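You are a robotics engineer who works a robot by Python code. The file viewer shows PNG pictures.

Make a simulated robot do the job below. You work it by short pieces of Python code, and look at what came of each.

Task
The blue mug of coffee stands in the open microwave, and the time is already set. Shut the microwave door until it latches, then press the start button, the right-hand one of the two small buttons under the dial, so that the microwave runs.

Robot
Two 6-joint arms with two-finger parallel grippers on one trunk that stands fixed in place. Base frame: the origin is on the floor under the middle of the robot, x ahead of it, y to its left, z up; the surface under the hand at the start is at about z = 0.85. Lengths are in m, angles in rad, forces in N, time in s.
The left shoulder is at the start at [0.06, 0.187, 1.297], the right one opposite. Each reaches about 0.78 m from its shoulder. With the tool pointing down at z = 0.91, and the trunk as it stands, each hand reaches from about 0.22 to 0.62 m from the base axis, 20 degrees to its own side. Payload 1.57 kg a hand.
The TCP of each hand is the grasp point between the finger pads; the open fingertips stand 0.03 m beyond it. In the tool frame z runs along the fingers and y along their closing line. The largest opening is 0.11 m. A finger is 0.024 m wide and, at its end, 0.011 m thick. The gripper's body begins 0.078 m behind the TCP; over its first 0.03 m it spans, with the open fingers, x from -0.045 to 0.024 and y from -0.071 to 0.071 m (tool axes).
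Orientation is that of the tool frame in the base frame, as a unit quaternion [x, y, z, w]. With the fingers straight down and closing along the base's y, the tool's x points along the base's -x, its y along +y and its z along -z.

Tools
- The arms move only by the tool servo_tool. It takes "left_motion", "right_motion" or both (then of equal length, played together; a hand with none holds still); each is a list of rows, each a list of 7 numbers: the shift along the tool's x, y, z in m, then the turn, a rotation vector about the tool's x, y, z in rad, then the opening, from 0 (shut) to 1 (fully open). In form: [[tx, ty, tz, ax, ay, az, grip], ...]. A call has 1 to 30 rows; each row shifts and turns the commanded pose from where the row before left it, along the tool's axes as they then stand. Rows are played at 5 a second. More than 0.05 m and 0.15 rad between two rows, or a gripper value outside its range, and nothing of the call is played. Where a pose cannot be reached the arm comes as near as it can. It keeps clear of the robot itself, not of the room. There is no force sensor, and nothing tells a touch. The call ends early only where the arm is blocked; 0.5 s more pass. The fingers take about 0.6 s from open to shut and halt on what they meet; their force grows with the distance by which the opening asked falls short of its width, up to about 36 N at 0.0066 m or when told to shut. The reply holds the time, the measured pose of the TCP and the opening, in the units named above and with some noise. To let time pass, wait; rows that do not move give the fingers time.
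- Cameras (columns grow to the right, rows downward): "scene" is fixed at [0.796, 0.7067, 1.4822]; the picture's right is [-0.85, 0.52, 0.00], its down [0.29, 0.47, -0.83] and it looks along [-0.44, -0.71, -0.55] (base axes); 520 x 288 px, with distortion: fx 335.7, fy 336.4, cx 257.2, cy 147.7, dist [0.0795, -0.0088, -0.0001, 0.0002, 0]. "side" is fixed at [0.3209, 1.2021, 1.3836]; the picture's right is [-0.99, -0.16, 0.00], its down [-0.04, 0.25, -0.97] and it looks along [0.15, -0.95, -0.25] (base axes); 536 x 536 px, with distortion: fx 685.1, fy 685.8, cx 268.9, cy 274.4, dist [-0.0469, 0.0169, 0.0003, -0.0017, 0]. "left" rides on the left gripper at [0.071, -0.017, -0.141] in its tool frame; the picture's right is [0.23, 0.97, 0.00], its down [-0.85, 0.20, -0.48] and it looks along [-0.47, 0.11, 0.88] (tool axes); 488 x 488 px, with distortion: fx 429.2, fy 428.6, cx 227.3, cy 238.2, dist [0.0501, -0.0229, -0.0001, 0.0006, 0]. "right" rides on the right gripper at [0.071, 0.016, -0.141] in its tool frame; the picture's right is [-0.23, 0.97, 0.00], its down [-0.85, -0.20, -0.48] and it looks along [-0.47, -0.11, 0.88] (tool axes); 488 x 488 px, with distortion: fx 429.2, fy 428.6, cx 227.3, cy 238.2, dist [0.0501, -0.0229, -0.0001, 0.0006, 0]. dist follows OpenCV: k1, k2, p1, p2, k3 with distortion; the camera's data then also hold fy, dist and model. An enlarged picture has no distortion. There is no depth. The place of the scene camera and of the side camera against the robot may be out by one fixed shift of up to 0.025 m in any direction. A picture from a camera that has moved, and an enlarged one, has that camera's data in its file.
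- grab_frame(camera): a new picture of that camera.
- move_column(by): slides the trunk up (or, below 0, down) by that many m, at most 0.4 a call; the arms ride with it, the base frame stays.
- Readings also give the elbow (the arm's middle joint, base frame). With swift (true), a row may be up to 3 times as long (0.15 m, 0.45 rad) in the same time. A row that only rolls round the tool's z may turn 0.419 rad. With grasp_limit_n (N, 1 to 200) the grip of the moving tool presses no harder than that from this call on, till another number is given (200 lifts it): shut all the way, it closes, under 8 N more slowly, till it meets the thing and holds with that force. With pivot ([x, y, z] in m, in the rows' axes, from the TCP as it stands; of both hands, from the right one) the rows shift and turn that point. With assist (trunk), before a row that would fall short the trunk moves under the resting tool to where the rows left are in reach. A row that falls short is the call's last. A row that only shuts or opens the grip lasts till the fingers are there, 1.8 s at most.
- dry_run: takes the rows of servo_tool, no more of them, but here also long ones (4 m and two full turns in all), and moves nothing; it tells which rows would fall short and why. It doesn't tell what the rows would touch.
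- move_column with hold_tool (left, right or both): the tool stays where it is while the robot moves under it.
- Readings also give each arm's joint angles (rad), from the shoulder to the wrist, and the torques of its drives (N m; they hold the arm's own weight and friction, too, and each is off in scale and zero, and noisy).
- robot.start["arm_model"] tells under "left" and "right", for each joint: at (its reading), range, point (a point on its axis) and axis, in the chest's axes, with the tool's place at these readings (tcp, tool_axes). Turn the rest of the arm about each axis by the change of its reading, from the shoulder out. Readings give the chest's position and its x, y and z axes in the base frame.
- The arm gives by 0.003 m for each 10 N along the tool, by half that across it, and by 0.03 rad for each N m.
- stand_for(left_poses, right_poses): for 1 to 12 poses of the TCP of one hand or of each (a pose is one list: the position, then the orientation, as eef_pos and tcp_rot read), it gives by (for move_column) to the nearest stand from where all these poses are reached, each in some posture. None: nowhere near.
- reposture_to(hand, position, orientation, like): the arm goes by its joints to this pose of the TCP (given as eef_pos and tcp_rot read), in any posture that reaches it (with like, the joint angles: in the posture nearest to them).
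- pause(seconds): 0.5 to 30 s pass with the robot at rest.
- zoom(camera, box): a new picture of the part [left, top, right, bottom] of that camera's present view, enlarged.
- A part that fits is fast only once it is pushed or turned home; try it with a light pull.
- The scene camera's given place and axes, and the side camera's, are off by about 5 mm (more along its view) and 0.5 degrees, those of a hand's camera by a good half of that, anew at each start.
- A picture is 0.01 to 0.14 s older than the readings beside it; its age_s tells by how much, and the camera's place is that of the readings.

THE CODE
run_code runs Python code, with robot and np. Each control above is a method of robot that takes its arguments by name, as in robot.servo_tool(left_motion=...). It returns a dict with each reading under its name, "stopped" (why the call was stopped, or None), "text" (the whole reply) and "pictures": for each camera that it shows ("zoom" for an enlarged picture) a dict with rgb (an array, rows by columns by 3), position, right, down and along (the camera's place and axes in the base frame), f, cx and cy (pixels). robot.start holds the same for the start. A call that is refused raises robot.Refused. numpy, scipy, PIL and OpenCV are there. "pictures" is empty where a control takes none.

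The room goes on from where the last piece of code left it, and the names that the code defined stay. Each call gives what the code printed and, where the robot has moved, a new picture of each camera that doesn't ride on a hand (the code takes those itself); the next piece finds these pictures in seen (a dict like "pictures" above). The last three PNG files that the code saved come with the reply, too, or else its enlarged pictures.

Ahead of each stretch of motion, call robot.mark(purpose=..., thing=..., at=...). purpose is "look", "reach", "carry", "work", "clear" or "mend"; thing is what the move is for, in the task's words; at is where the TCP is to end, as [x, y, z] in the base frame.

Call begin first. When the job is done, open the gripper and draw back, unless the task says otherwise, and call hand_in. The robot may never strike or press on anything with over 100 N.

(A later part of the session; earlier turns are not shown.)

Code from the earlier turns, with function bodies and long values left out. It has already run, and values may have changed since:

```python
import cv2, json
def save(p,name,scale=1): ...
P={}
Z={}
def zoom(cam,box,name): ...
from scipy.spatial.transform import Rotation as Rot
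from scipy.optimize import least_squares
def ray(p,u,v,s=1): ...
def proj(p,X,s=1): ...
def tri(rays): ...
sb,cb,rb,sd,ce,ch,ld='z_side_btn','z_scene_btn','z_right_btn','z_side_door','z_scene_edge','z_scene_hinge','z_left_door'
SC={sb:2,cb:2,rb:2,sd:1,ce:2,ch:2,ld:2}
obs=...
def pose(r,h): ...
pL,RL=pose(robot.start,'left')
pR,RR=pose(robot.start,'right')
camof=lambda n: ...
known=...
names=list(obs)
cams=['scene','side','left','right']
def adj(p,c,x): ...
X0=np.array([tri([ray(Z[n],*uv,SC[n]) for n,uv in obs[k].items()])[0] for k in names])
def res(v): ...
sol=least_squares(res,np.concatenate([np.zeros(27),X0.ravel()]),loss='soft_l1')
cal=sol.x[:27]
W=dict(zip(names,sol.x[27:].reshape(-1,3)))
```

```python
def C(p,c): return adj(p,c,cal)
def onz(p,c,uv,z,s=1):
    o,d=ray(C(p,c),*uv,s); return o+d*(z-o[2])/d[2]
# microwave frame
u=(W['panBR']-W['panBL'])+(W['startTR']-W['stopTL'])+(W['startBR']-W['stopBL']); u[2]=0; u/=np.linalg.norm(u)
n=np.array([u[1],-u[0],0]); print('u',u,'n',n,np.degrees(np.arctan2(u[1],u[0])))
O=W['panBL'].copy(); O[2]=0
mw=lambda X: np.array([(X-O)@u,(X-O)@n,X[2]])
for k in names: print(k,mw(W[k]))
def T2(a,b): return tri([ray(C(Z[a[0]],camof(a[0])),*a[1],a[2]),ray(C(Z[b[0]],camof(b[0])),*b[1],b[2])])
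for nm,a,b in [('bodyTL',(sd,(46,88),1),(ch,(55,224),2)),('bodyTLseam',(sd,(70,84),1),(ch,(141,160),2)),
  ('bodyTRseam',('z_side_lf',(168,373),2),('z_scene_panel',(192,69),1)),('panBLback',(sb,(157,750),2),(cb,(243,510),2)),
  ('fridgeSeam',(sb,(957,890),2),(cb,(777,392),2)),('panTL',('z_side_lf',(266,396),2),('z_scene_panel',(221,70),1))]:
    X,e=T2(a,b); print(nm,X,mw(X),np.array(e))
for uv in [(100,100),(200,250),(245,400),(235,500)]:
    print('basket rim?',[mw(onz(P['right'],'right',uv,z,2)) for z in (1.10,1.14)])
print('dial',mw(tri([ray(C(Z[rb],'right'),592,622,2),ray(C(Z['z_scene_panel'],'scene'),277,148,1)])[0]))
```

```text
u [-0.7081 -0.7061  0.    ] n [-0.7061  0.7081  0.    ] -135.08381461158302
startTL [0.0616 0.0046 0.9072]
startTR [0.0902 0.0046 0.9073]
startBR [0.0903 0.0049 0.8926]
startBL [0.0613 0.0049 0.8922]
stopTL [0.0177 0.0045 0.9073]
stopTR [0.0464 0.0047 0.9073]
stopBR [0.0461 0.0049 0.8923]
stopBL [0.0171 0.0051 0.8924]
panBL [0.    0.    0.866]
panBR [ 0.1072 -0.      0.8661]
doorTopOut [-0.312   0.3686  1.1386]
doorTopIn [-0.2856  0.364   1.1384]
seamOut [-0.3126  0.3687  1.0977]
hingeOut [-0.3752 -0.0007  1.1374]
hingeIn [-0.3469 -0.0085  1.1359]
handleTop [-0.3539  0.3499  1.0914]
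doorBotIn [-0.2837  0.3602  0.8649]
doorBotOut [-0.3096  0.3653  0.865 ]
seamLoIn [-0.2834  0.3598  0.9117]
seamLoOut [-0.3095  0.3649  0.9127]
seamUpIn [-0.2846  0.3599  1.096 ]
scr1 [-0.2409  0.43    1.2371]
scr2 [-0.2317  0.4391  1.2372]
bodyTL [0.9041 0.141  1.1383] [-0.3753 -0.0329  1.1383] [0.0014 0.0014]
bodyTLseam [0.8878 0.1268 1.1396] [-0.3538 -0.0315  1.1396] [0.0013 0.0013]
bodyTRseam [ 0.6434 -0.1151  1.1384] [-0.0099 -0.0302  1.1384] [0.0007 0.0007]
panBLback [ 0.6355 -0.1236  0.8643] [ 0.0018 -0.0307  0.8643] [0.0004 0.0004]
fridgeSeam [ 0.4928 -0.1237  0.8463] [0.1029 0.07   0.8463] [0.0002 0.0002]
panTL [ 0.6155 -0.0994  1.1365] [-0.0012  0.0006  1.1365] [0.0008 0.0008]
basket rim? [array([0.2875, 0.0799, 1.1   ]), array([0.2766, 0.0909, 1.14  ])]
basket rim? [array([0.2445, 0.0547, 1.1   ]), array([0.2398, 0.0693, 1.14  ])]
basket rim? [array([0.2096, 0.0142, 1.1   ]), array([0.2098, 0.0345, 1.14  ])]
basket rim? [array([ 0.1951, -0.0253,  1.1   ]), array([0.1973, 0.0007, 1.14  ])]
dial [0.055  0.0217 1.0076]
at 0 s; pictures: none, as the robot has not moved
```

```python
from scipy.spatial.transform import Slerp
ez=np.array([0,0,1.])
def ori(psi,phi):
    psi,phi=np.radians([psi,phi]); z=np.array([np.cos(phi)*np.cos(psi),np.cos(phi)*np.sin(psi),-np.sin(phi)]); y=np.array([-np.sin(psi),np.cos(psi),0])
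    return np.column_stack([np.cross(y,z),y,z])
def rows_of(p0,R0,poses):
    rows=[]
    for p,R,g in poses:
        rows.append([*map(float,R0.T@(p-p0)),*map(float,Rot.from_matrix(R0.T@R).as_rotvec()),float(g)]); p0,R0=p,R
    return rows
H=O+u*(-0.3752)+n*(-0.0005)
TIP=np.array([-0.011,0,0.029])   # upper edge of the shut fingertips
def door_pose(th,gap,psi=-45,phi=42,r=0.32,z=1.121):
    t=np.radians(th); d=u*np.cos(t)+n*np.sin(t); m=-u*np.sin(t)+n*np.cos(t)
    R=ori(psi,phi)
    T=H+d*r+m*(gap+0.011*abs(R[:,1]@m))+ez*z
    return T-R@TIP,R
pA,RA=door_pose(80.3,0.025); print('A',pA)
# reach: cubic Bezier over the door's top
def bez(Ps,t): 
    Ps=[np.array(x) for x in Ps]
    while len(Ps)>1: Ps=[a*(1-t)+b*t for a,b in zip(Ps[:-1],Ps[1:])]
    return Ps[0]
N=13
sl=Slerp([0,1],Rot.from_matrix([RL,RA]))
reach=[]
for i in range(1,N+1):
    t=i/N; s=0.5*t+0.5*(3*t*t-2*t**3)
    p=bez([pL,pL+[0.02,0.045,0.045],pA+[-0.02,0.015,0.06],pA],s)
    reach.append((p,sl(s).as_matrix(),max(0,1-i/5)))
def doorcoord(X,th):
    t=np.radians(th); d=u*np.cos(t)+n*np.sin(t); m=-u*np.sin(t)+n*np.cos(t); return np.array([(X-H)@d,(X-H)@m,X[2]])
def hull(p,R,g):
    w=0.055*g; pts=[]
    for z,th in [(0.03,0.011),(0.015,0.011),(0,0.011),(-0.004,0.017),(-0.03,0.018),(-0.07,0.02)]:
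        for x in (-0.012,0.012):
            for y in (w,w+th,-w,-w-th): pts.append([x,y,z])
    for x in (-0.045,0.024):
        for y in (-0.071,0.071): pts.append([x,y,-0.078])
    for x in (0.05,0.1):
        for y in (-0.04,0.005):
            for z in (-0.12,-0.17): pts.append([x,y,z])
    return p+np.array(pts)@R.T
def clear_door(p,R,g,th):
    D=np.array([doorcoord(X,th) for X in hull(p,R,g)])
    lo=np.array([0,-0.03,0.865]);hi=np.array([0.375,0,1.1386])
    dd=np.linalg.norm(np.maximum(0,np.maximum(lo-D,D-hi)),axis=1).min()
    lo=np.array([0.342,0,0.9]);hi=np.array([0.356,0.045,1.094])
    return round(dd,4),round(np.linalg.norm(np.maximum(0,np.maximum(lo-D,D-hi)),axis=1).min(),4)
for p,R,g in reach: print(p,clear_door(p,R,g,80.3),clear_door(p,R,min(1,g+0.5),80.3))
rw=rows_of(pL,RL,reach); print(np.array(rw))
arc=[(*door_pose(th,0),0) for th in np.linspace(80,0,11)]
print(robot.dry_run(left_motion=rows_of(pL,RL,reach+arc))['text'])
```

```text
A [0.6205 0.3989 1.1322]
[0.479  0.3085 1.1719] (np.float64(0.0643), np.float64(0.1082)) (np.float64(0.0643), np.float64(0.1075))
[0.4849 0.3173 1.1785] (np.float64(0.0559), np.float64(0.1038)) (np.float64(0.0565), np.float64(0.1019))
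[0.4941 0.3283 1.1844] (np.float64(0.0463), np.float64(0.0984)) (np.float64(0.0471), np.float64(0.0949))
[0.5065 0.3407 1.1888] (np.float64(0.0369), np.float64(0.0923)) (np.float64(0.0374), np.float64(0.0874))
[0.5218 0.3539 1.1908] (np.float64(0.0299), np.float64(0.0861)) (np.float64(0.0305), np.float64(0.0805))
[0.5391 0.3668 1.19  ] (np.float64(0.0272), np.float64(0.077)) (np.float64(0.0266), np.float64(0.0749))
[0.557  0.3786 1.1862] (np.float64(0.0185), np.float64(0.0672)) (np.float64(0.022), np.float64(0.0674))
[0.5743 0.3883 1.1797] (np.float64(0.0099), np.float64(0.0567)) (np.float64(0.0114), np.float64(0.0559))
[0.5896 0.3954 1.171 ] (np.float64(0.0074), np.float64(0.0457)) (np.float64(0.0029), np.float64(0.0448))
[0.6021 0.3995 1.1609] (np.float64(0.0177), np.float64(0.0356)) (np.float64(0.0), np.float64(0.0365))
[0.6112 0.401  1.1503] (np.float64(0.022), np.float64(0.0259)) (np.float64(0.0), np.float64(0.0271))
[0.6172 0.4004 1.1404] (np.float64(0.0246), np.float64(0.0171)) (np.float64(0.0), np.float64(0.0173))
[0.6205 0.3989 1.1322] (np.float64(0.0237), np.float64(0.0109)) (np.float64(0.0), np.float64(0.0093))
[[-0.0033  0.0065 -0.0059  0.0154 -0.0372  0.0345  0.8   ]
 [-0.0059  0.009  -0.0064  0.0204 -0.0492  0.0455  0.6   ]
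 [-0.0087  0.0115 -0.0056  0.0244 -0.0589  0.0546  0.4   ]
 [-0.0112  0.0138 -0.0034  0.0276 -0.0665  0.0616  0.2   ]
 [-0.0127  0.0159 -0.0003  0.0298 -0.0719  0.0666  0.    ]
 [-0.0126  0.0172  0.0033  0.0312 -0.0752  0.0696  0.    ]
 [-0.011   0.0175  0.0069  0.0316 -0.0763  0.0706  0.    ]
 [-0.0081  0.0165  0.0098  0.0312 -0.0752  0.0696  0.    ]
 [-0.0046  0.0142  0.0117  0.0298 -0.0719  0.0666  0.    ]
 [-0.0011  0.0109  0.0124  0.0276 -0.0665  0.0616  0.    ]
 [ 0.0015  0.0072  0.012   0.0244 -0.0589  0.0546  0.    ]
 [ 0.0031  0.0038  0.0105  0.0204 -0.0492  0.0455  0.    ]
 [ 0.0034  0.0013  0.0082  0.0154 -0.0372  0.0345  0.    ]]
left hand would fall short: row 12, 13 (row 12: the arm is stretched; short by 0.003 m and 0.017 rad; another posture of the arm reaches the last pose; with assist the robot looks for a place from which the rows are in reach)
at 0 s; pictures: scene, side
```

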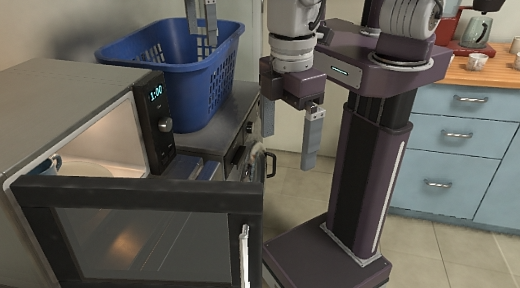

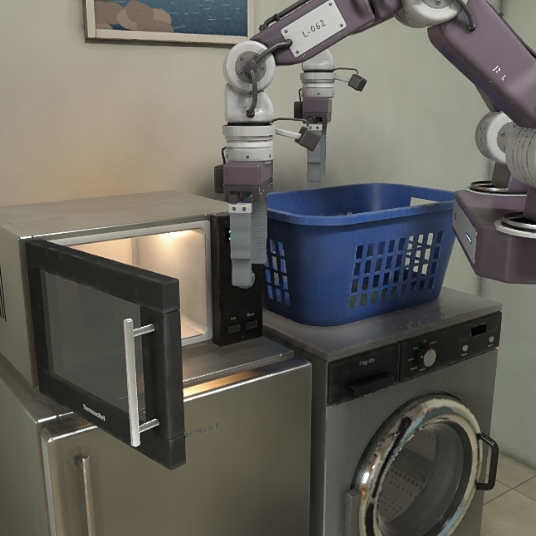

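```python
AM=robot.start['arm_model']['left']
cp=np.array(robot.start['chest position']); cA=np.array(robot.start['chest axes']).T
def fk(q):
    R=np.eye(3);t=np.zeros(3);pts=[]
    for i in range(7):
        a=np.array(AM['axis'][i]);pt=np.array(AM['point'][i]); pts.append(cp+cA@(R@pt+t))
        if np.linalg.norm(a)<.5: continue
        Ri=Rot.from_rotvec(a/np.linalg.norm(a)*(q[i]-AM['at'][i])).as_matrix()
        t=R@(pt-Ri@pt)+t; R=R@Ri
    return cp+cA@(R@np.array(AM['tcp'])+t), cA@R@np.array(AM['tool_axes']).T,pts
def ik(p,R,q0):
    f=lambda q:np.concatenate([(fk(q)[0]-p),0.2*Rot.from_matrix(fk(q)[1]@R.T).as_rotvec(),[q[2]]])
    s=least_squares(f,q0); return s.x,np.linalg.norm(s.fun)
def dp(th,gap):
    s=np.clip((80.3-th)/80.3,0,1)
    return door_pose(th,gap,psi=-39-6*s,phi=33,r=0.305+0.01*s,z=1.123)
pA,RA=dp(80.3,0.016)
N=13
sl=Slerp([0,1],Rot.from_matrix([RL,RA]))
reach=[]
for i in range(1,N+1):
    t=i/N; s=0.5*t+0.5*(3*t*t-2*t**3)
    p=bez([pL,pL+[0.02,0.05,0.05],pA+[-0.025,0.04,0.075],pA],s)
    reach.append((p,sl(s).as_matrix(),max(0,1-i/5)))
arc=[(*dp(th,0),0) for th in np.linspace(80,0,11)]
q=np.array(AM['at'])
for p,R,g in reach+arc:
    q,e=ik(p,R,q); print(p,q,round(e,4),fk(q)[2][3],[float(x) for x in clear_door(p,R,g,80.3)])
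print(robot.dry_run(left_motion=rows_of(pL,RL,reach+arc))['text'])
Bc=(W['startTL']+W['startTR']+W['startBL']+W['startBR'])/4; print(Bc,mw(Bc))
for phi in (25,30,33):
  for back in (0.05,0):
    R=ori(-45,phi); p=Bc+n*back-R@TIP; print(phi,back,ik(p,R,q)[0])
```

```text
[0.4789 0.3091 1.1726] [ 0.2976  0.6173  0.      1.4729  0.0319  1.0133 -0.3451] 0.0 [0.2437 0.2438 1.5111] [0.0645, 0.1085]
[0.4849 0.3188 1.1801] [ 0.3381  0.5988 -0.      1.4795  0.0847  0.9808 -0.452 ] 0.0 [0.2375 0.2499 1.5146] [0.0564, 0.1047]
[0.494  0.3306 1.1873] [ 0.3869  0.5931  0.      1.471   0.1589  0.9511 -0.5871] 0.0 [0.2331 0.2581 1.5156] [0.0476, 0.1001]
[0.5064 0.3437 1.1929] [ 0.4402  0.6062  0.      1.4434  0.2544  0.9295 -0.745 ] 0.0 [0.2316 0.2684 1.5132] [0.0398, 0.0951]
[0.5217 0.3572 1.196 ] [ 0.4936  0.6411  0.      1.396   0.3674  0.9202 -0.9171] 0.0 [0.2336 0.281  1.5064] [0.0354, 0.0903]
[0.5391 0.3699 1.196 ] [ 0.5427  0.6973  0.      1.3307  0.4904  0.9255 -1.0922] 0.0 [0.2385 0.2954 1.495 ] [0.0324, 0.0835]
[0.5573 0.3806 1.1925] [ 0.5845  0.7713 -0.      1.2514  0.6145  0.9444 -1.2599] 0.0 [0.2456 0.3105 1.479 ] [0.0238, 0.0725]
[0.5749 0.3884 1.1857] [ 0.6173  0.8579 -0.      1.1636  0.7325  0.974  -1.413 ] 0.0 [0.2536 0.3251 1.459 ] [0.0167, 0.0621]
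[0.5908 0.3927 1.1761] [ 0.6411  0.951  -0.      1.0735  0.8397  1.0099 -1.548 ] 0.0 [0.2615 0.3381 1.4362] [0.0104, 0.0512]
[0.6039 0.3933 1.1644] [ 0.6567  1.044  -0.      0.9877  0.9337  1.0475 -1.6644] 0.0 [0.2684 0.3484 1.4122] [0.0148, 0.0406]
[0.6138 0.3909 1.1518] [ 0.6655  1.1304  0.      0.9122  1.0133  1.0829 -1.7628] 0.0 [0.274  0.3558 1.389 ] [0.0147, 0.0304]
[0.6205 0.3865 1.1397] [ 0.6695  1.2044  0.      0.8518  1.0777  1.1132 -1.8433] 0.0 [0.278  0.3603 1.3686] [0.0138, 0.0257]
[0.6245 0.3816 1.1296] [ 0.6705  1.2611  0.      0.8088  1.1254  1.1363 -1.9046] 0.0 [0.2807 0.3628 1.3527] [0.0122, 0.0211]
[0.6142 0.3673 1.1296] [ 0.6609  1.1735 -0.      1.0021  1.1765  1.086  -2.0087] 0.0 [0.2777 0.357  1.3772] [0.0, 0.0211]
[0.5902 0.3321 1.1296] [ 0.6339  1.031  -0.      1.3243  1.2821  1.0136 -2.1989] 0.0 [0.2708 0.3427 1.4156] [0.0, 0.0306]
[0.5712 0.2936 1.1296] [ 0.5888  0.9305  0.      1.5595  1.3916  0.96   -2.3498] 0.0 [0.2666 0.3257 1.4413] [0.0232, 0.0627]
[0.5577 0.2523 1.1296] [ 0.5226  0.8571  0.      1.7387  1.512   0.9161 -2.4754] 0.0 [0.2656 0.3061 1.4592] [0.0188, 0.0751]
[0.5503 0.2092 1.1296] [ 0.434   0.8062  0.      1.8682  1.6434  0.8787 -2.5762] 0.0 [0.2676 0.2838 1.4711] [0.0477, 0.096]
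[0.5491 0.1651 1.1296] [ 0.3255  0.7766  0.      1.9465  1.7784  0.8438 -2.6474] 0.0 [0.2718 0.259  1.4778] [0.0828, 0.1258]
[0.5543 0.121  1.1296] [ 0.2046  0.768   0.      1.9699  1.9037  0.8052 -2.6827] 0.0 [0.2774 0.2326 1.4797] [0.1147, 0.1583]
[0.5658 0.0777 1.1296] [ 0.0832  0.7806 -0.      1.9358  2.002   0.7558 -2.6781] 0.0 [0.2835 0.2061 1.4769] [0.1424, 0.1932]
[0.5837 0.0364 1.1296] [-0.0264  0.8156 -0.      1.8438  2.0552  0.6917 -2.6301] 0.0 [0.2904 0.1813 1.4689] [0.165, 0.229]
[ 0.6074 -0.0022  1.1296] [-0.1163  0.875   0.      1.6943  2.0434  0.6146 -2.5288] 0.0 [0.2986 0.1594 1.4549] [0.1819, 0.2627]
[ 0.6366 -0.0371  1.1296] [-0.1836  0.9626  0.      1.4834  1.936   0.5334 -2.3466] 0.0 [0.3088 0.1411 1.4333] [0.1928, 0.279]
every row is in reach
[ 0.558  -0.1508  0.8998] [0.0759 0.0048 0.8998]
25 0.05 [-0.4136  1.5964 -0.      1.571   2.7739  1.1585 -3.1516]
25 0 [-0.4645  1.632   0.      1.3391  2.7884  0.9735 -3.0766]
30 0.05 [-0.425   1.5243  0.      1.6144  2.7805  1.0444 -3.1402]
30 0 [-0.4731  1.5643 -0.      1.3786  2.7825  0.8594 -3.0612]
33 0.05 [-0.4325  1.484  -0.      1.631   2.7824  0.9699 -3.1303]
33 0 [-0.4788  1.5279  0.      1.3913  2.775   0.7847 -3.047 ]
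at 0 s; pictures: scene, side
```

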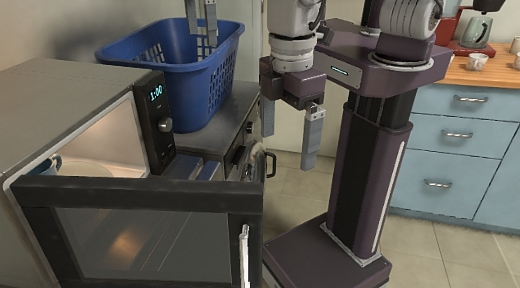

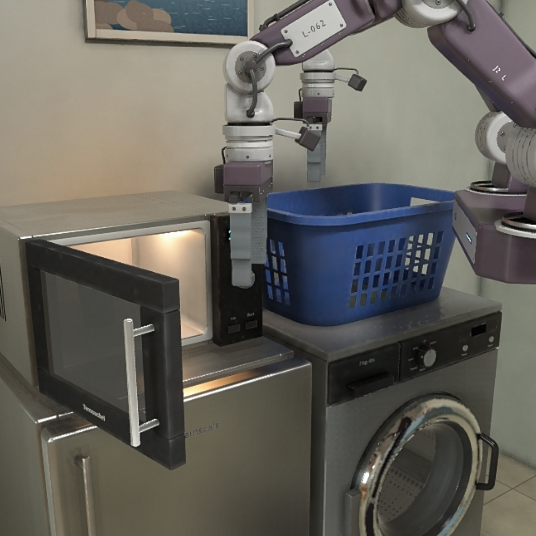

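```python
qd=q.copy()
def ori3(psi,phi,roll): return ori(psi,phi)@Rot.from_rotvec([0,0,np.radians(roll)]).as_matrix()
for psi in (-45,-50,-55,-60):
  for phi in (25,33):
    for roll in (0,):
      out=[]
      for back in (0.07,0.04,0):
        R=ori3(psi,phi,roll); p=Bc+n*back-R@TIP; out.append(ik(p,R,qd)[0][4:])
      print(psi,phi,roll,*out)
R=ori3(-55,30,10); print(ik(Bc-R@TIP,R,qd)[0]); R=ori3(-55,30,-10); print(ik(Bc-R@TIP,R,qd)[0])
```

```text
-45 25 0 [ 2.7604  1.2268 -3.1823] [ 2.779   1.1232 -3.1367] [ 2.7884  0.9735 -3.0766]
-45 33 0 [ 2.7768  1.0395 -3.1618] [ 2.7835  0.9342 -3.1145] [ 2.775   0.7847 -3.047 ]
-50 25 0 [ 2.6056  1.1859 -3.1753] [ 2.6206  1.0911 -3.1141] [ 2.6199  0.9513 -3.0278]
-50 33 0 [ 2.6241  1.0058 -3.1489] [ 2.6232  0.9089 -3.0836] [ 2.5971  0.7697 -2.9849]
-55 25 0 [ 2.4498  1.1412 -3.1476] [ 2.459   1.0559 -3.0719] [ 2.4453  0.9278 -2.9594]
-55 33 0 [ 2.4667  0.969  -3.1169] [ 2.4564  0.8818 -3.0343] [ 2.4104  0.7555 -2.9039]
-60 25 0 [ 2.2916  1.099  -3.0974] [ 2.2931  1.0236 -3.0078] [ 2.2631  0.9087 -2.8678]
-60 33 0 [ 2.3032  0.9346 -3.0635] [ 2.282   0.8582 -2.9639] [ 2.2139  0.7476 -2.8015]
[-0.3688  1.5919 -0.      1.2644  2.4205  0.8201 -3.0997]
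[-0.377   1.5884  0.      1.2777  2.4359  0.826  -2.7617]
at 0 s; pictures: none, as the robot has not moved
```

```python
reach=[]
for i in range(1,N+1):
    t=i/N; s=0.5*t+0.5*(3*t*t-2*t**3)
    p=bez([pL,pL+[0.02,0.05,0.05],pA+[-0.02,0.048,0.085],pA],s)
    reach.append((p,sl(s).as_matrix(),max(0,1-i/5)))
print([float(clear_door(p,R,g,80.3)[0]) for p,R,g in reach])
rw=rows_of(pL,RL,reach)
d=robot.dry_run(left_motion=rw)['text']; print(d)
cmd=[pL,RL]
def go(poses,**kw):
    r=robot.servo_tool(left_motion=rows_of(cmd[0],cmd[1],poses),**kw)
    cmd[0],cmd[1]=poses[-1][0],poses[-1][1]
    p,R=pose(r,'left')
    print('stopped',r['stopped'],'t',r['time_s'],'pos',p,'err(mw)',np.array([(p-cmd[0])@u,(p-cmd[0])@n,(p-cmd[0])[2]]),'rot err',Rot.from_matrix(cmd[1].T@R).as_rotvec(),'open',r['left_opening'])
    print('q',r['left_joint angles'],'tau',r['left_joint torques'],'chest',r['chest position'])
    return r
if 'every row is in reach' in d:
    robot.mark(purpose='reach',thing='microwave door',at=[float(x) for x in pA])
    r1=go(reach)
    zoom('side',[20,180,260,420],'z_side_a')
    zoom('scene',[130,110,370,250],'z_scene_a'); save(Z['z_scene_a'],'z_scene_a.png',2)
    P['left']=robot.grab_frame(camera='left')['pictures']['left']; save(P['left'],'left.png',1.5)
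```

```text
[0.0645, 0.0563, 0.0476, 0.0404, 0.0375, 0.0351, 0.0277, 0.0213, 0.0163, 0.0183, 0.0181, 0.015, 0.0122]
every row is in reach
stopped None t 3.9 pos [0.6238 0.3816 1.1306] err(mw) [0.0005 0.0005 0.001 ] rot err [ 0.004   0.004  -0.0034] open 0.0
q [0.672, 1.237, 0.0, 0.846, 1.129, 1.131, -1.916] tau [-1.2, -16.79, -0.63, -3.91, 0.78, 0.37, 0.12] chest [0.002, 0.001, 1.297]
z_side_a (536, 536, 3) {'position': array([0.3209, 1.2021, 1.3836]), 'right': array([-0.9873, -0.1589,  0.    ]), 'down': array([-0.0405,  0.2517, -0.967 ]), 'along': array([ 0.1537, -0.9547, -0.2549]), 'f': 1521.3, 'cx': 555.7, 'cy': 210.7, 'age_s': 0.052}
z_scene_a (289, 520, 3) {'position': array([0.796 , 0.7067, 1.4822]), 'right': array([-0.8516,  0.5242,  0.    ]), 'down': array([ 0.2896,  0.4705, -0.8335]), 'along': array([-0.437 , -0.7098, -0.5525]), 'f': 697.9, 'cx': 274.4, 'cy': 78.1, 'age_s': 0.073}
at 4 s; pictures: scene, side, z_side_a.png, z_scene_a.png, left.png
```

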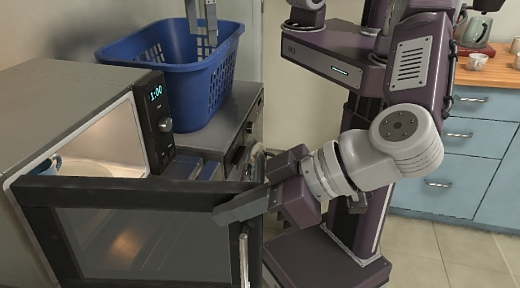

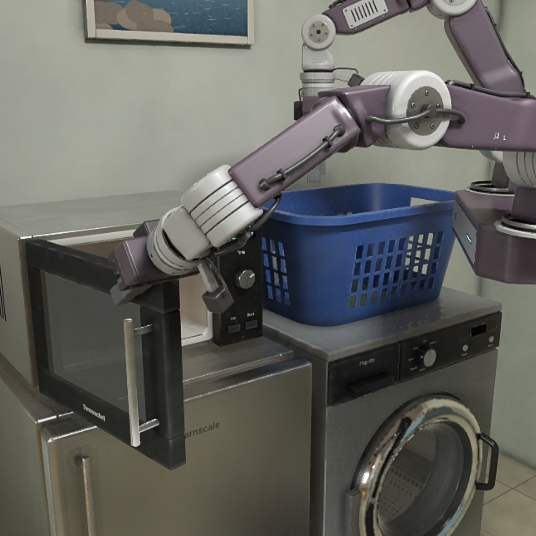

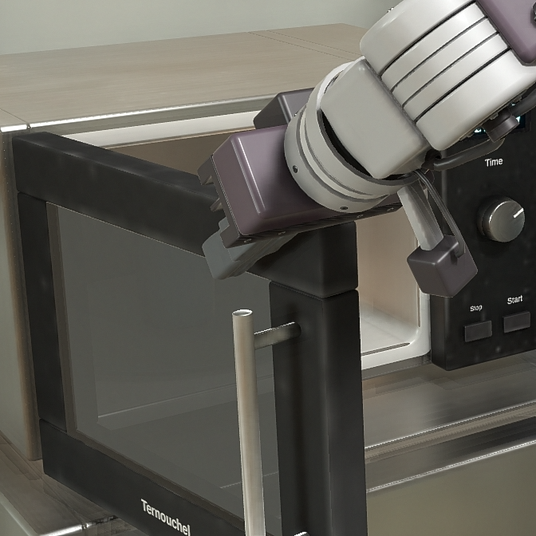

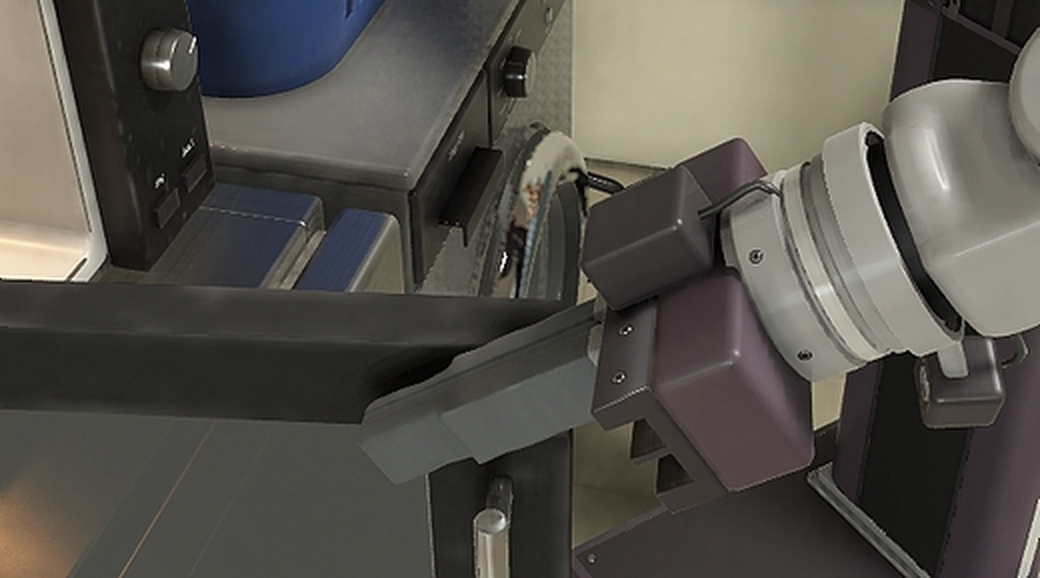

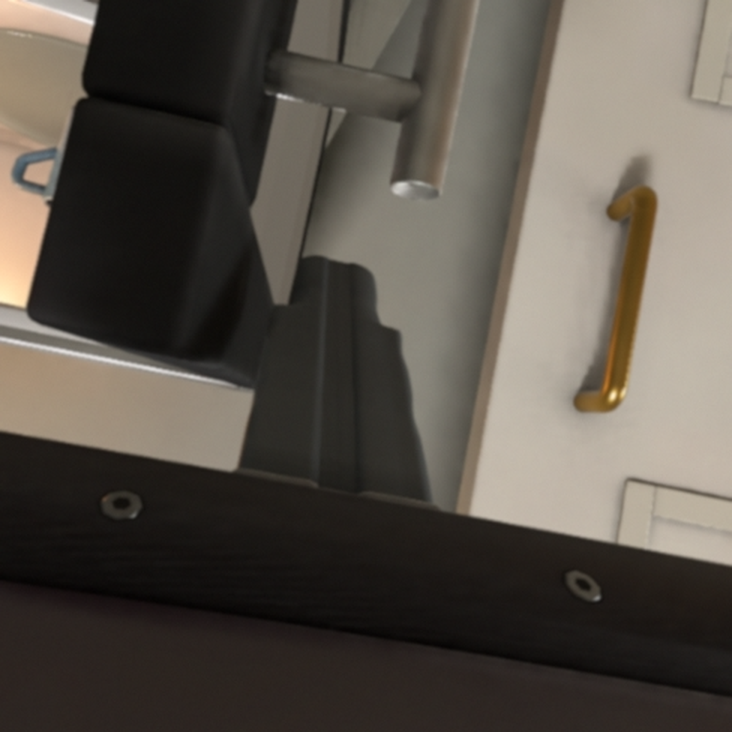

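```python
M=26
ts=np.arange(1,M+1)/M
# smooth speed profile: gentle start, long gentle finish
tt=np.linspace(0,1,1001); v=np.minimum(1,0.25+tt/0.2*0.75)*np.minimum(1,0.13+(1-tt)/0.4*0.87); S=np.cumsum(v); S=(S-S[0])/(S[-1]-S[0])
th0=80.3+np.degrees(0.016/0.305); th1=-np.degrees(0.002/0.315)
arc=[(*dp(th0+(th1-th0)*np.interp(t,tt,S),0),0) for t in ts]
rw=rows_of(cmd[0],cmd[1],arc); print(np.linalg.norm(np.array(rw)[:,:3],axis=1))
d=robot.dry_run(left_motion=rw)['text']; print(d)
if 'every row is in reach' in d:
    robot.mark(purpose='work',thing='microwave door',at=[float(x) for x in arc[-1][0]])
    r2=go(arc)
    zoom('side',[130,170,290,330],'z_side_a')
    zoom('scene',[80,50,220,130],'z_scene_a'); save(Z['z_scene_a'],'z_scene_a.png',2)
    P['left']=robot.grab_frame(camera='left')['pictures']['left']; save(P['left'],'left.png',1.5)
```

```text
[0.0074 0.0107 0.014  0.0173 0.0207 0.023  0.0232 0.0233 0.0234 0.0235
 0.0236 0.0237 0.0238 0.0239 0.024  0.0239 0.0223 0.0203 0.0183 0.0163
 0.0143 0.0123 0.0103 0.0083 0.0062 0.0041]
every row is in reach
stopped None t 9.5 pos [ 0.6324 -0.0346  1.1291] err(mw) [ 0.0012  0.0067 -0.0005] rot err [ 0.0042  0.0061 -0.0039] open 0.0
q [-0.185, 0.955, 0.0, 1.492, 1.92, 0.531, -2.328] tau [-2.7, -18.19, -0.46, -7.24, 1.24, 1.43, 0.13] chest [-0.0017, 0.0021, 1.2967]
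z_side_a (536, 536, 3) {'position': array([0.3209, 1.2021, 1.3836]), 'right': array([-0.9873, -0.1589,  0.    ]), 'down': array([-0.0405,  0.2517, -0.967 ]), 'along': array([ 0.1537, -0.9547, -0.2549]), 'f': 2290.3, 'cx': 465.1, 'cy': 349.7, 'age_s': 0.089}
z_scene_a (289, 520, 3) {'position': array([0.796 , 0.7067, 1.4822]), 'right': array([-0.8516,  0.5242,  0.    ]), 'down': array([ 0.2896,  0.4705, -0.8335]), 'along': array([-0.437 , -0.7098, -0.5525]), 'f': 1220.4, 'cx': 642.6, 'cy': 351.6, 'age_s': 0.044}
at 9 s; pictures: scene, side, z_side_a.png, z_scene_a.png, left.png
```

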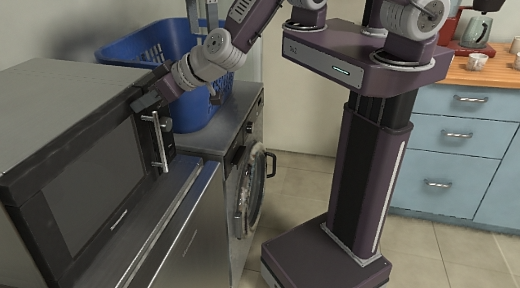

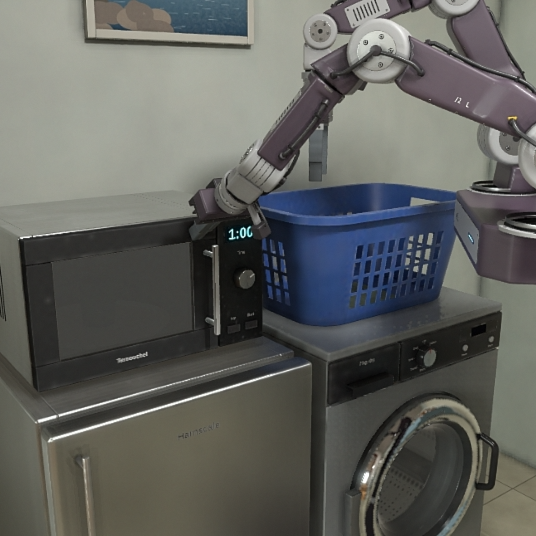

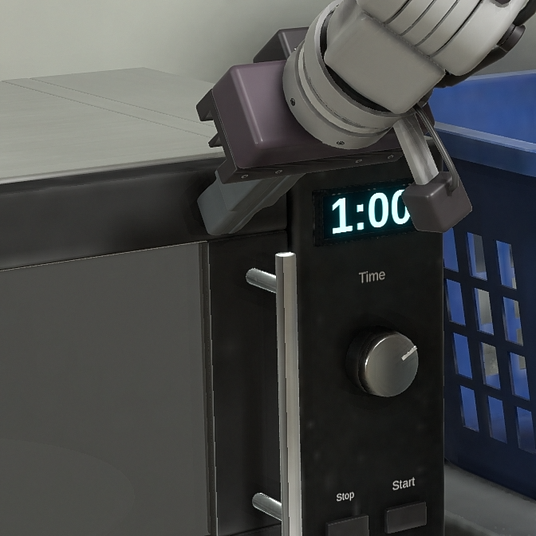

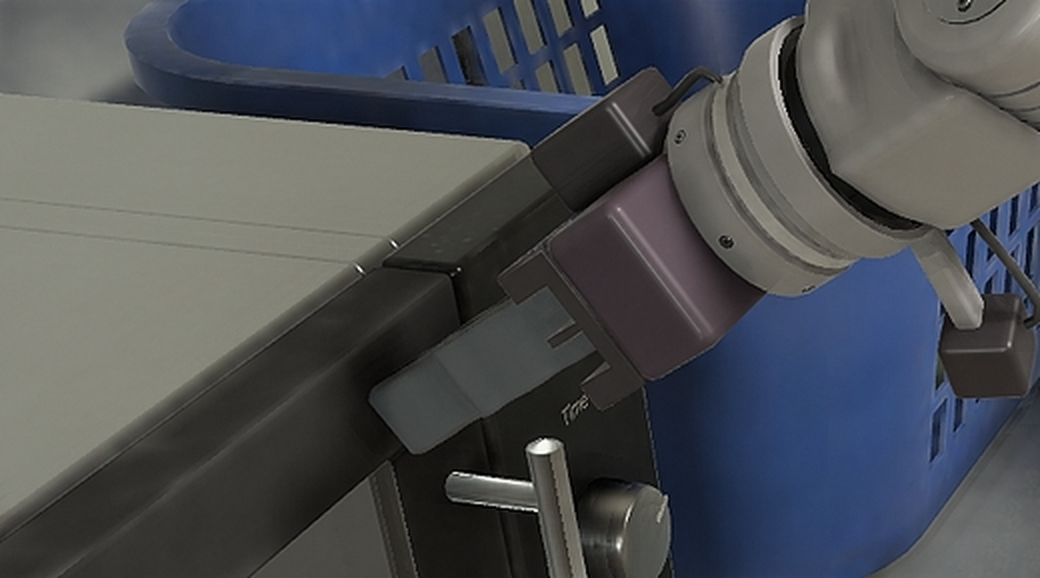

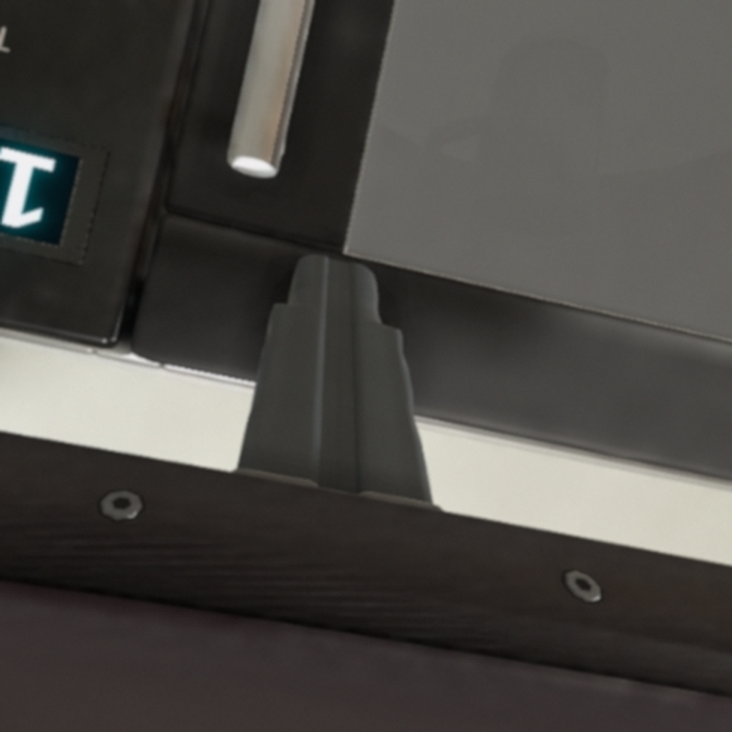

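```python
zoom('scene',[115,72,160,100],'z_scene_top'); save(Z['z_scene_top'],'z_scene_top.png',2)
zoom('side',[180,295,270,385],'z_side_bot'); save(Z['z_side_bot'],'z_side_bot.png',2)
zoom('scene',[130,145,200,190],'z_scene_bot'); save(Z['z_scene_bot'],'z_scene_bot.png',2)
p,R=pose(r2,'left'); print(mw(p+R@[-0.012,0,0.03]))
```

```text
z_scene_top (289, 520, 3) {'position': array([0.796 , 0.7067, 1.4822]), 'right': array([-0.8516,  0.5242,  0.    ]), 'down': array([ 0.2896,  0.4705, -0.8335]), 'along': array([-0.437 , -0.7098, -0.5525]), 'f': 3483.4, 'cx': 1486.2, 'cy': 775.6, 'age_s': 0.044}
z_side_bot (536, 536, 3) {'position': array([0.3209, 1.2021, 1.3836]), 'right': array([-0.9873, -0.1589,  0.    ]), 'down': array([-0.0405,  0.2517, -0.967 ]), 'along': array([ 0.1537, -0.9547, -0.2549]), 'f': 4075.6, 'cx': 529.0, 'cy': -122.5, 'age_s': 0.089}
z_scene_bot (289, 520, 3) {'position': array([0.796 , 0.7067, 1.4822]), 'right': array([-0.8516,  0.5242,  0.    ]), 'down': array([ 0.2896,  0.4705, -0.8335]), 'along': array([-0.437 , -0.7098, -0.5525]), 'f': 2168.4, 'cx': 850.3, 'cy': 17.2, 'age_s': 0.044}
[-0.0589  0.0029  1.1226]
at 9 s; pictures: z_scene_top.png, z_side_bot.png, z_scene_bot.png
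```

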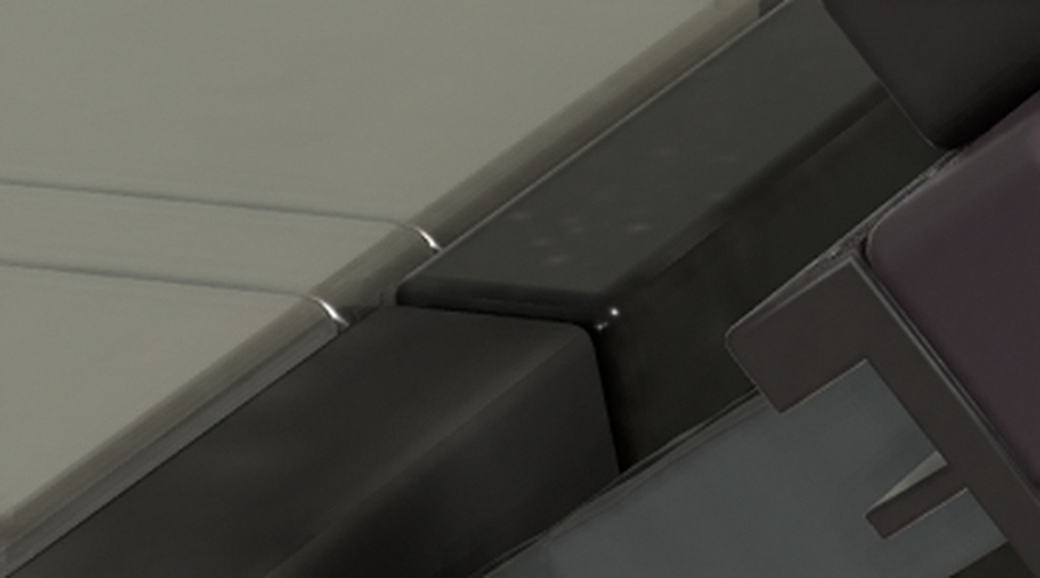

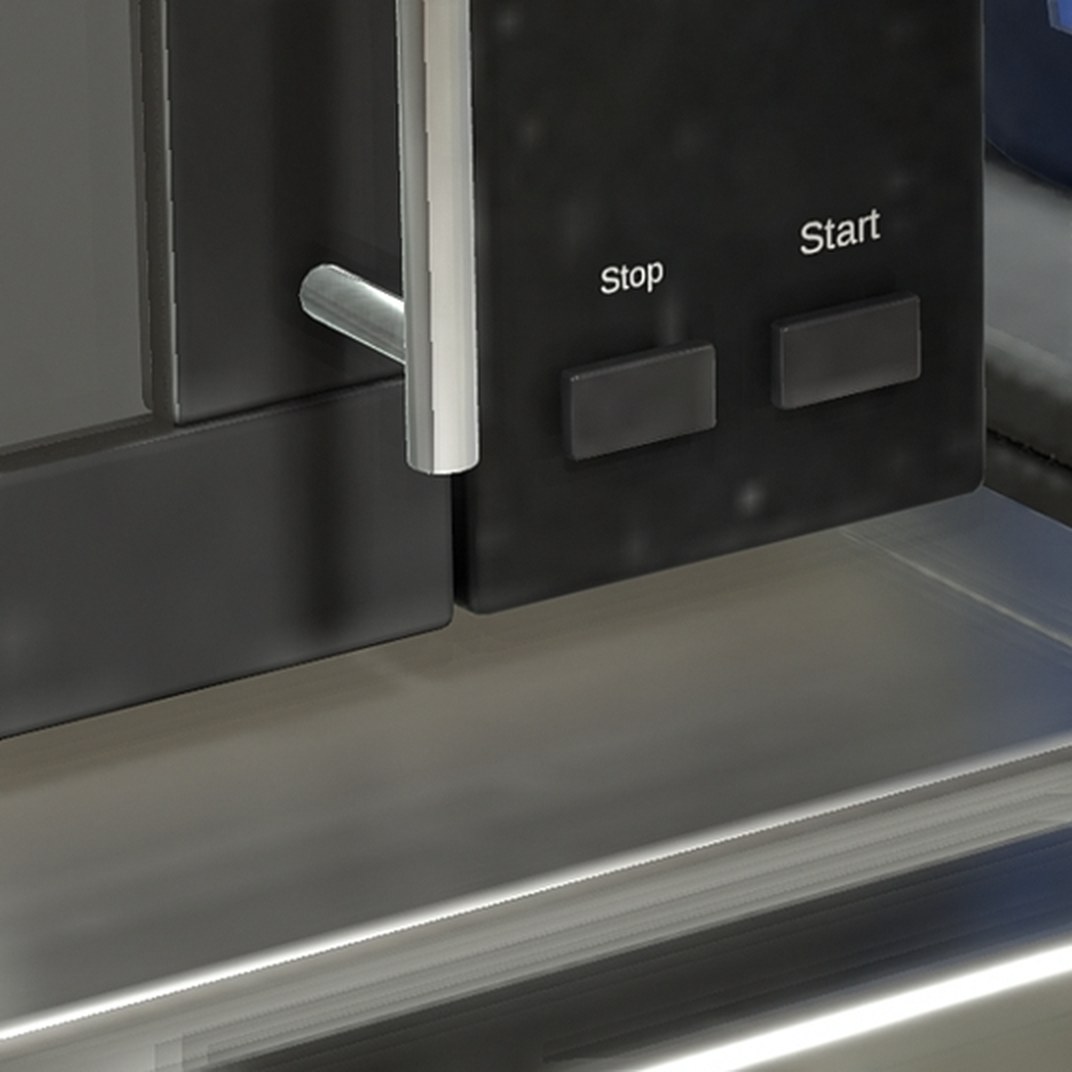

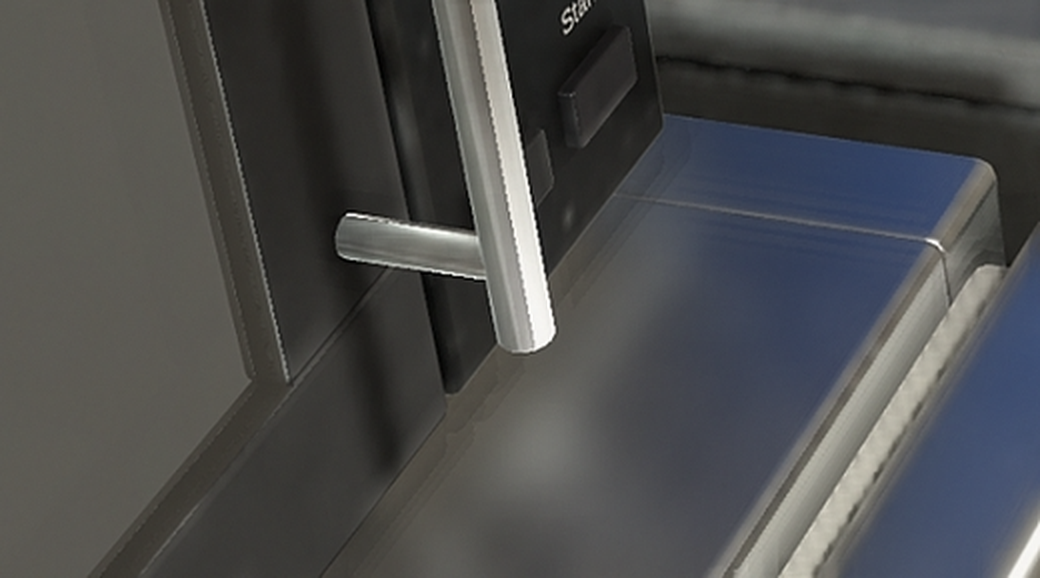

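```python
RB=ori3(-50,30,-22)
corn=np.array([[x,y,0.0295] for x in (-0.0115,0.0115) for y in (-0.0105,0.0105)])
lead=corn[np.argmin(corn@RB.T@n)]; print('lead',lead)
aim=Bc+u*0.004+ez*0.0015
def btn_pose(gap): return aim+n*gap-RB@lead
pB=btn_pose(0.03)
print([mw(pB+RB@c) for c in corn])
p0,R0=cmd
N=15; sl=Slerp([0,1],Rot.from_matrix([R0,RB])); tr=[]
for i in range(1,N+1):
    t=i/N; s=0.3*t+0.7*(3*t*t-2*t**3)
    p=bez([p0,p0+n*0.09+u*0.04+ez*0.0,pB+n*0.05+ez*0.03,pB],s)
    tr.append((p,sl(s).as_matrix(),0))
def boxd(D,lo,hi): return round(float(np.linalg.norm(np.maximum(0,np.maximum(np.array(lo)-D,D-np.array(hi))),axis=1).min()),3)
q=np.array(r2['left_joint angles'])
for p,R,g in tr+[(btn_pose(-0.005),RB,0)]:
    D=np.array([mw(X) for X in hull(p,R,0)]); q,e=ik(p,R,q)
    print(mw(p),'handle',boxd(D,[-0.034,0,0.9],[-0.019,0.046,1.095]),'dial',boxd(D,[0.03,0,0.983],[0.08,0.025,1.032]),'fridge',boxd(D,[-0.5,-0.4,0],[0.14,0.14,0.85]),'basket',boxd(D,[0.18,-0.4,0.85],[0.7,0.11,1.15]),q,fk(q)[2][3])
rw=rows_of(p0,R0,tr); print(np.linalg.norm(np.array(rw)[:,:3],axis=1))
d=robot.dry_run(left_motion=rows_of(p0,R0,tr+[(btn_pose(-0.005),RB,0)]))['text']; print(d)
```

```text
lead [-0.0115 -0.0105  0.0295]
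[array([0.0799, 0.0348, 0.9013]), array([0.0601, 0.037 , 0.8945]), array([0.0875, 0.0461, 0.8828]), array([0.0678, 0.0484, 0.876 ])]
[-0.0566  0.0354  1.1291] handle 0.014 dial 0.103 fridge 0.253 basket 0.165 [-0.1818  0.9472  0.      1.5237  1.9706  0.5462 -2.3794] [0.3068 0.1419 1.4371]
[-0.0505  0.0464  1.1265] handle 0.007 dial 0.097 fridge 0.25 basket 0.16 [-0.1768  0.9241 -0.      1.5957  2.0325  0.5731 -2.4428] [0.3038 0.1437 1.4429]
[-0.0418  0.059   1.12  ] handle 0.0 dial 0.088 fridge 0.243 basket 0.153 [-0.1737  0.9078  0.      1.6777  2.1098  0.6109 -2.5209] [0.3016 0.1449 1.4469]
[-0.0306  0.0718  1.1084] handle 0.007 dial 0.075 fridge 0.231 basket 0.145 [-0.1749  0.9074 -0.      1.7589  2.197   0.6603 -2.6067] [0.3014 0.1446 1.447 ]
[-0.0173  0.0832  1.091 ] handle 0.006 dial 0.062 fridge 0.214 basket 0.135 [-0.1826  0.93    0.      1.8287  2.2871  0.7211 -2.6916] [0.3044 0.1422 1.4414]
[-0.0024  0.0923  1.0684] handle 0.016 dial 0.052 fridge 0.191 basket 0.122 [-0.1979  0.979   0.      1.8773  2.3729  0.7904 -2.7656] [0.3103 0.1371 1.4291]
[0.0131 0.0982 1.0418] handle 0.029 dial 0.042 fridge 0.164 basket 0.11 [-0.2208  1.0517  0.      1.8972  2.448   0.8614 -2.8198] [0.3177 0.1294 1.4102]
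[0.0281 0.1008 1.0134] handle 0.043 dial 0.043 fridge 0.136 basket 0.098 [-0.2495  1.1404 -0.      1.8851  2.5092  0.9246 -2.8495] [0.3246 0.1198 1.3863]
[0.0417 0.1001 0.9855] handle 0.054 dial 0.043 fridge 0.108 basket 0.087 [-0.2809  1.2343  0.      1.8437  2.5562  0.9713 -2.8549] [0.3292 0.1096 1.3602]
[0.053  0.0966 0.9602] handle 0.063 dial 0.047 fridge 0.082 basket 0.077 [-0.3114  1.3231  0.      1.7808  2.5898  0.9974 -2.8406] [0.331  0.1    1.3351]
[0.0615 0.091  0.9391] handle 0.07 dial 0.057 fridge 0.061 basket 0.07 [-0.3378  1.3996 -0.      1.7069  2.6112  1.004  -2.8132] [0.3305 0.0922 1.3132]
[0.0671 0.0843 0.9233] handle 0.074 dial 0.067 fridge 0.045 basket 0.064 [-0.358   1.4599 -0.      1.6329  2.6219  0.9961 -2.7792] [0.3289 0.0866 1.2958]
[0.0702 0.0773 0.9126] handle 0.075 dial 0.072 fridge 0.034 basket 0.056 [-0.3717  1.5034 -0.      1.5675  2.6244  0.9805 -2.7447] [0.3272 0.083  1.2834]
[0.0714 0.0712 0.9064] handle 0.074 dial 0.073 fridge 0.028 basket 0.051 [-0.3797  1.5315 -0.      1.5168  2.6219  0.9635 -2.7147] [0.3259 0.0811 1.2753]
[0.0716 0.067  0.9034] handle 0.073 dial 0.073 fridge 0.025 basket 0.049 [-0.3837  1.5468  0.      1.4845  2.618   0.9507 -2.6938] [0.3251 0.0802 1.2709]
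[0.0716 0.032  0.9034] handle 0.039 dial 0.055 fridge 0.025 basket 0.039 [-0.4199  1.5849  0.      1.3068  2.6006  0.827  -2.6098] [0.3199 0.0711 1.26  ]
[0.0084 0.0128 0.0166 0.0206 0.0247 0.0286 0.0313 0.0323 0.0311 0.0279
 0.0234 0.0181 0.0131 0.0088 0.0052]
every row is in reach
at 9 s; pictures: scene, side
```

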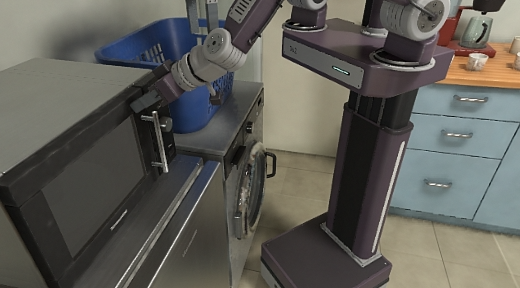

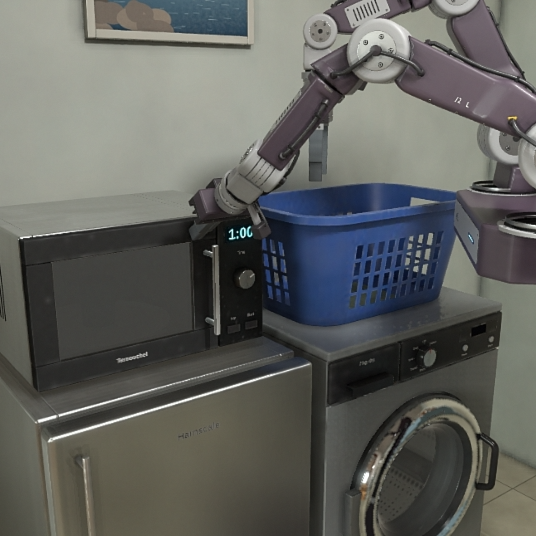

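```python
N=16; tr=[]
for i in range(1,N+1):
    t=i/N; s=0.3*t+0.7*(3*t*t-2*t**3)
    p=bez([p0,p0+n*0.11+u*0.03+ez*0.06,pB+n*0.05+ez*0.04,pB],s)
    tr.append((p,sl(s).as_matrix(),0))
q=np.array(r2['left_joint angles']); mins=[]
for p,R,g in tr:
    D=np.array([mw(X) for X in hull(p,R,0)]); q,e=ik(p,R,q)
    mins.append([boxd(D,[-0.034,0,0.9],[-0.019,0.046,1.095]),boxd(D,[0.03,0,0.983],[0.08,0.025,1.032]),boxd(D,[-0.5,-0.4,0],[0.14,0.14,0.85]),q[6]])
mins=np.array(mins); print(mins[:,0],mins.min(0))
d=robot.dry_run(left_motion=rows_of(p0,R0,tr))['text']; print(d)
if 'every row is in reach' in d and mins[:,:3].min()>0.015:
    robot.mark(purpose='reach',thing='start button',at=[float(x) for x in pB])
    r3=go(tr)
    zoom('scene',[115,72,160,100],'z_scene_top2'); save(Z['z_scene_top2'],'z_scene_top2.png',2)
    zoom('side',[200,280,300,380],'z_side_b2'); save(Z['z_side_b2'],'z_side_b2.png',2)
    zoom('left',[100,60,340,300],'z_left_b2'); save(Z['z_left_b2'],'z_left_b2.png',2)
```

```text
[0.018 0.018 0.018 0.018 0.024 0.021 0.029 0.039 0.049 0.058 0.065 0.071
 0.075 0.075 0.074 0.073] [ 0.018   0.045   0.025  -2.8481]
every row is in reach
stopped None t 13.5 pos [ 0.5162 -0.1051  0.9046] err(mw) [ 0.0015 -0.0004  0.0012] rot err [ 0.0024 -0.0037  0.0013] open 0.0
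q [-0.387, 1.539, 0.0, 1.499, 2.623, 0.963, -2.698] tau [-1.21, -14.05, -0.7, -1.91, -0.18, 0.97, 0.1] chest [0.0026, -0.0004, 1.2958]
z_scene_top2 (289, 520, 3) {'position': array([0.796 , 0.7067, 1.4822]), 'right': array([-0.8516,  0.5242,  0.    ]), 'down': array([ 0.2896,  0.4705, -0.8335]), 'along': array([-0.437 , -0.7098, -0.5525]), 'f': 3483.4, 'cx': 1486.2, 'cy': 775.6, 'age_s': 0.043}
z_side_b2 (536, 536, 3) {'position': array([0.3209, 1.2021, 1.3836]), 'right': array([-0.9873, -0.1589,  0.    ]), 'down': array([-0.0405,  0.2517, -0.967 ]), 'along': array([ 0.1537, -0.9547, -0.2549]), 'f': 3669.4, 'cx': 369.0, 'cy': -29.9, 'age_s': 0.088}
z_left_b2 (488, 488, 3) {'position': array([ 0.3875, -0.0158,  0.9233]), 'right': array([ 0.4442,  0.7434, -0.5   ]), 'down': array([0.3504, 0.3696, 0.8607]), 'along': array([ 0.8246, -0.5575, -0.0963]), 'f': 876.6, 'cx': 258.8, 'cy': 361.6, 'age_s': 0.024}
at 14 s; pictures: scene, side, z_scene_top2.png, z_side_b2.png, z_left_b2.png
```

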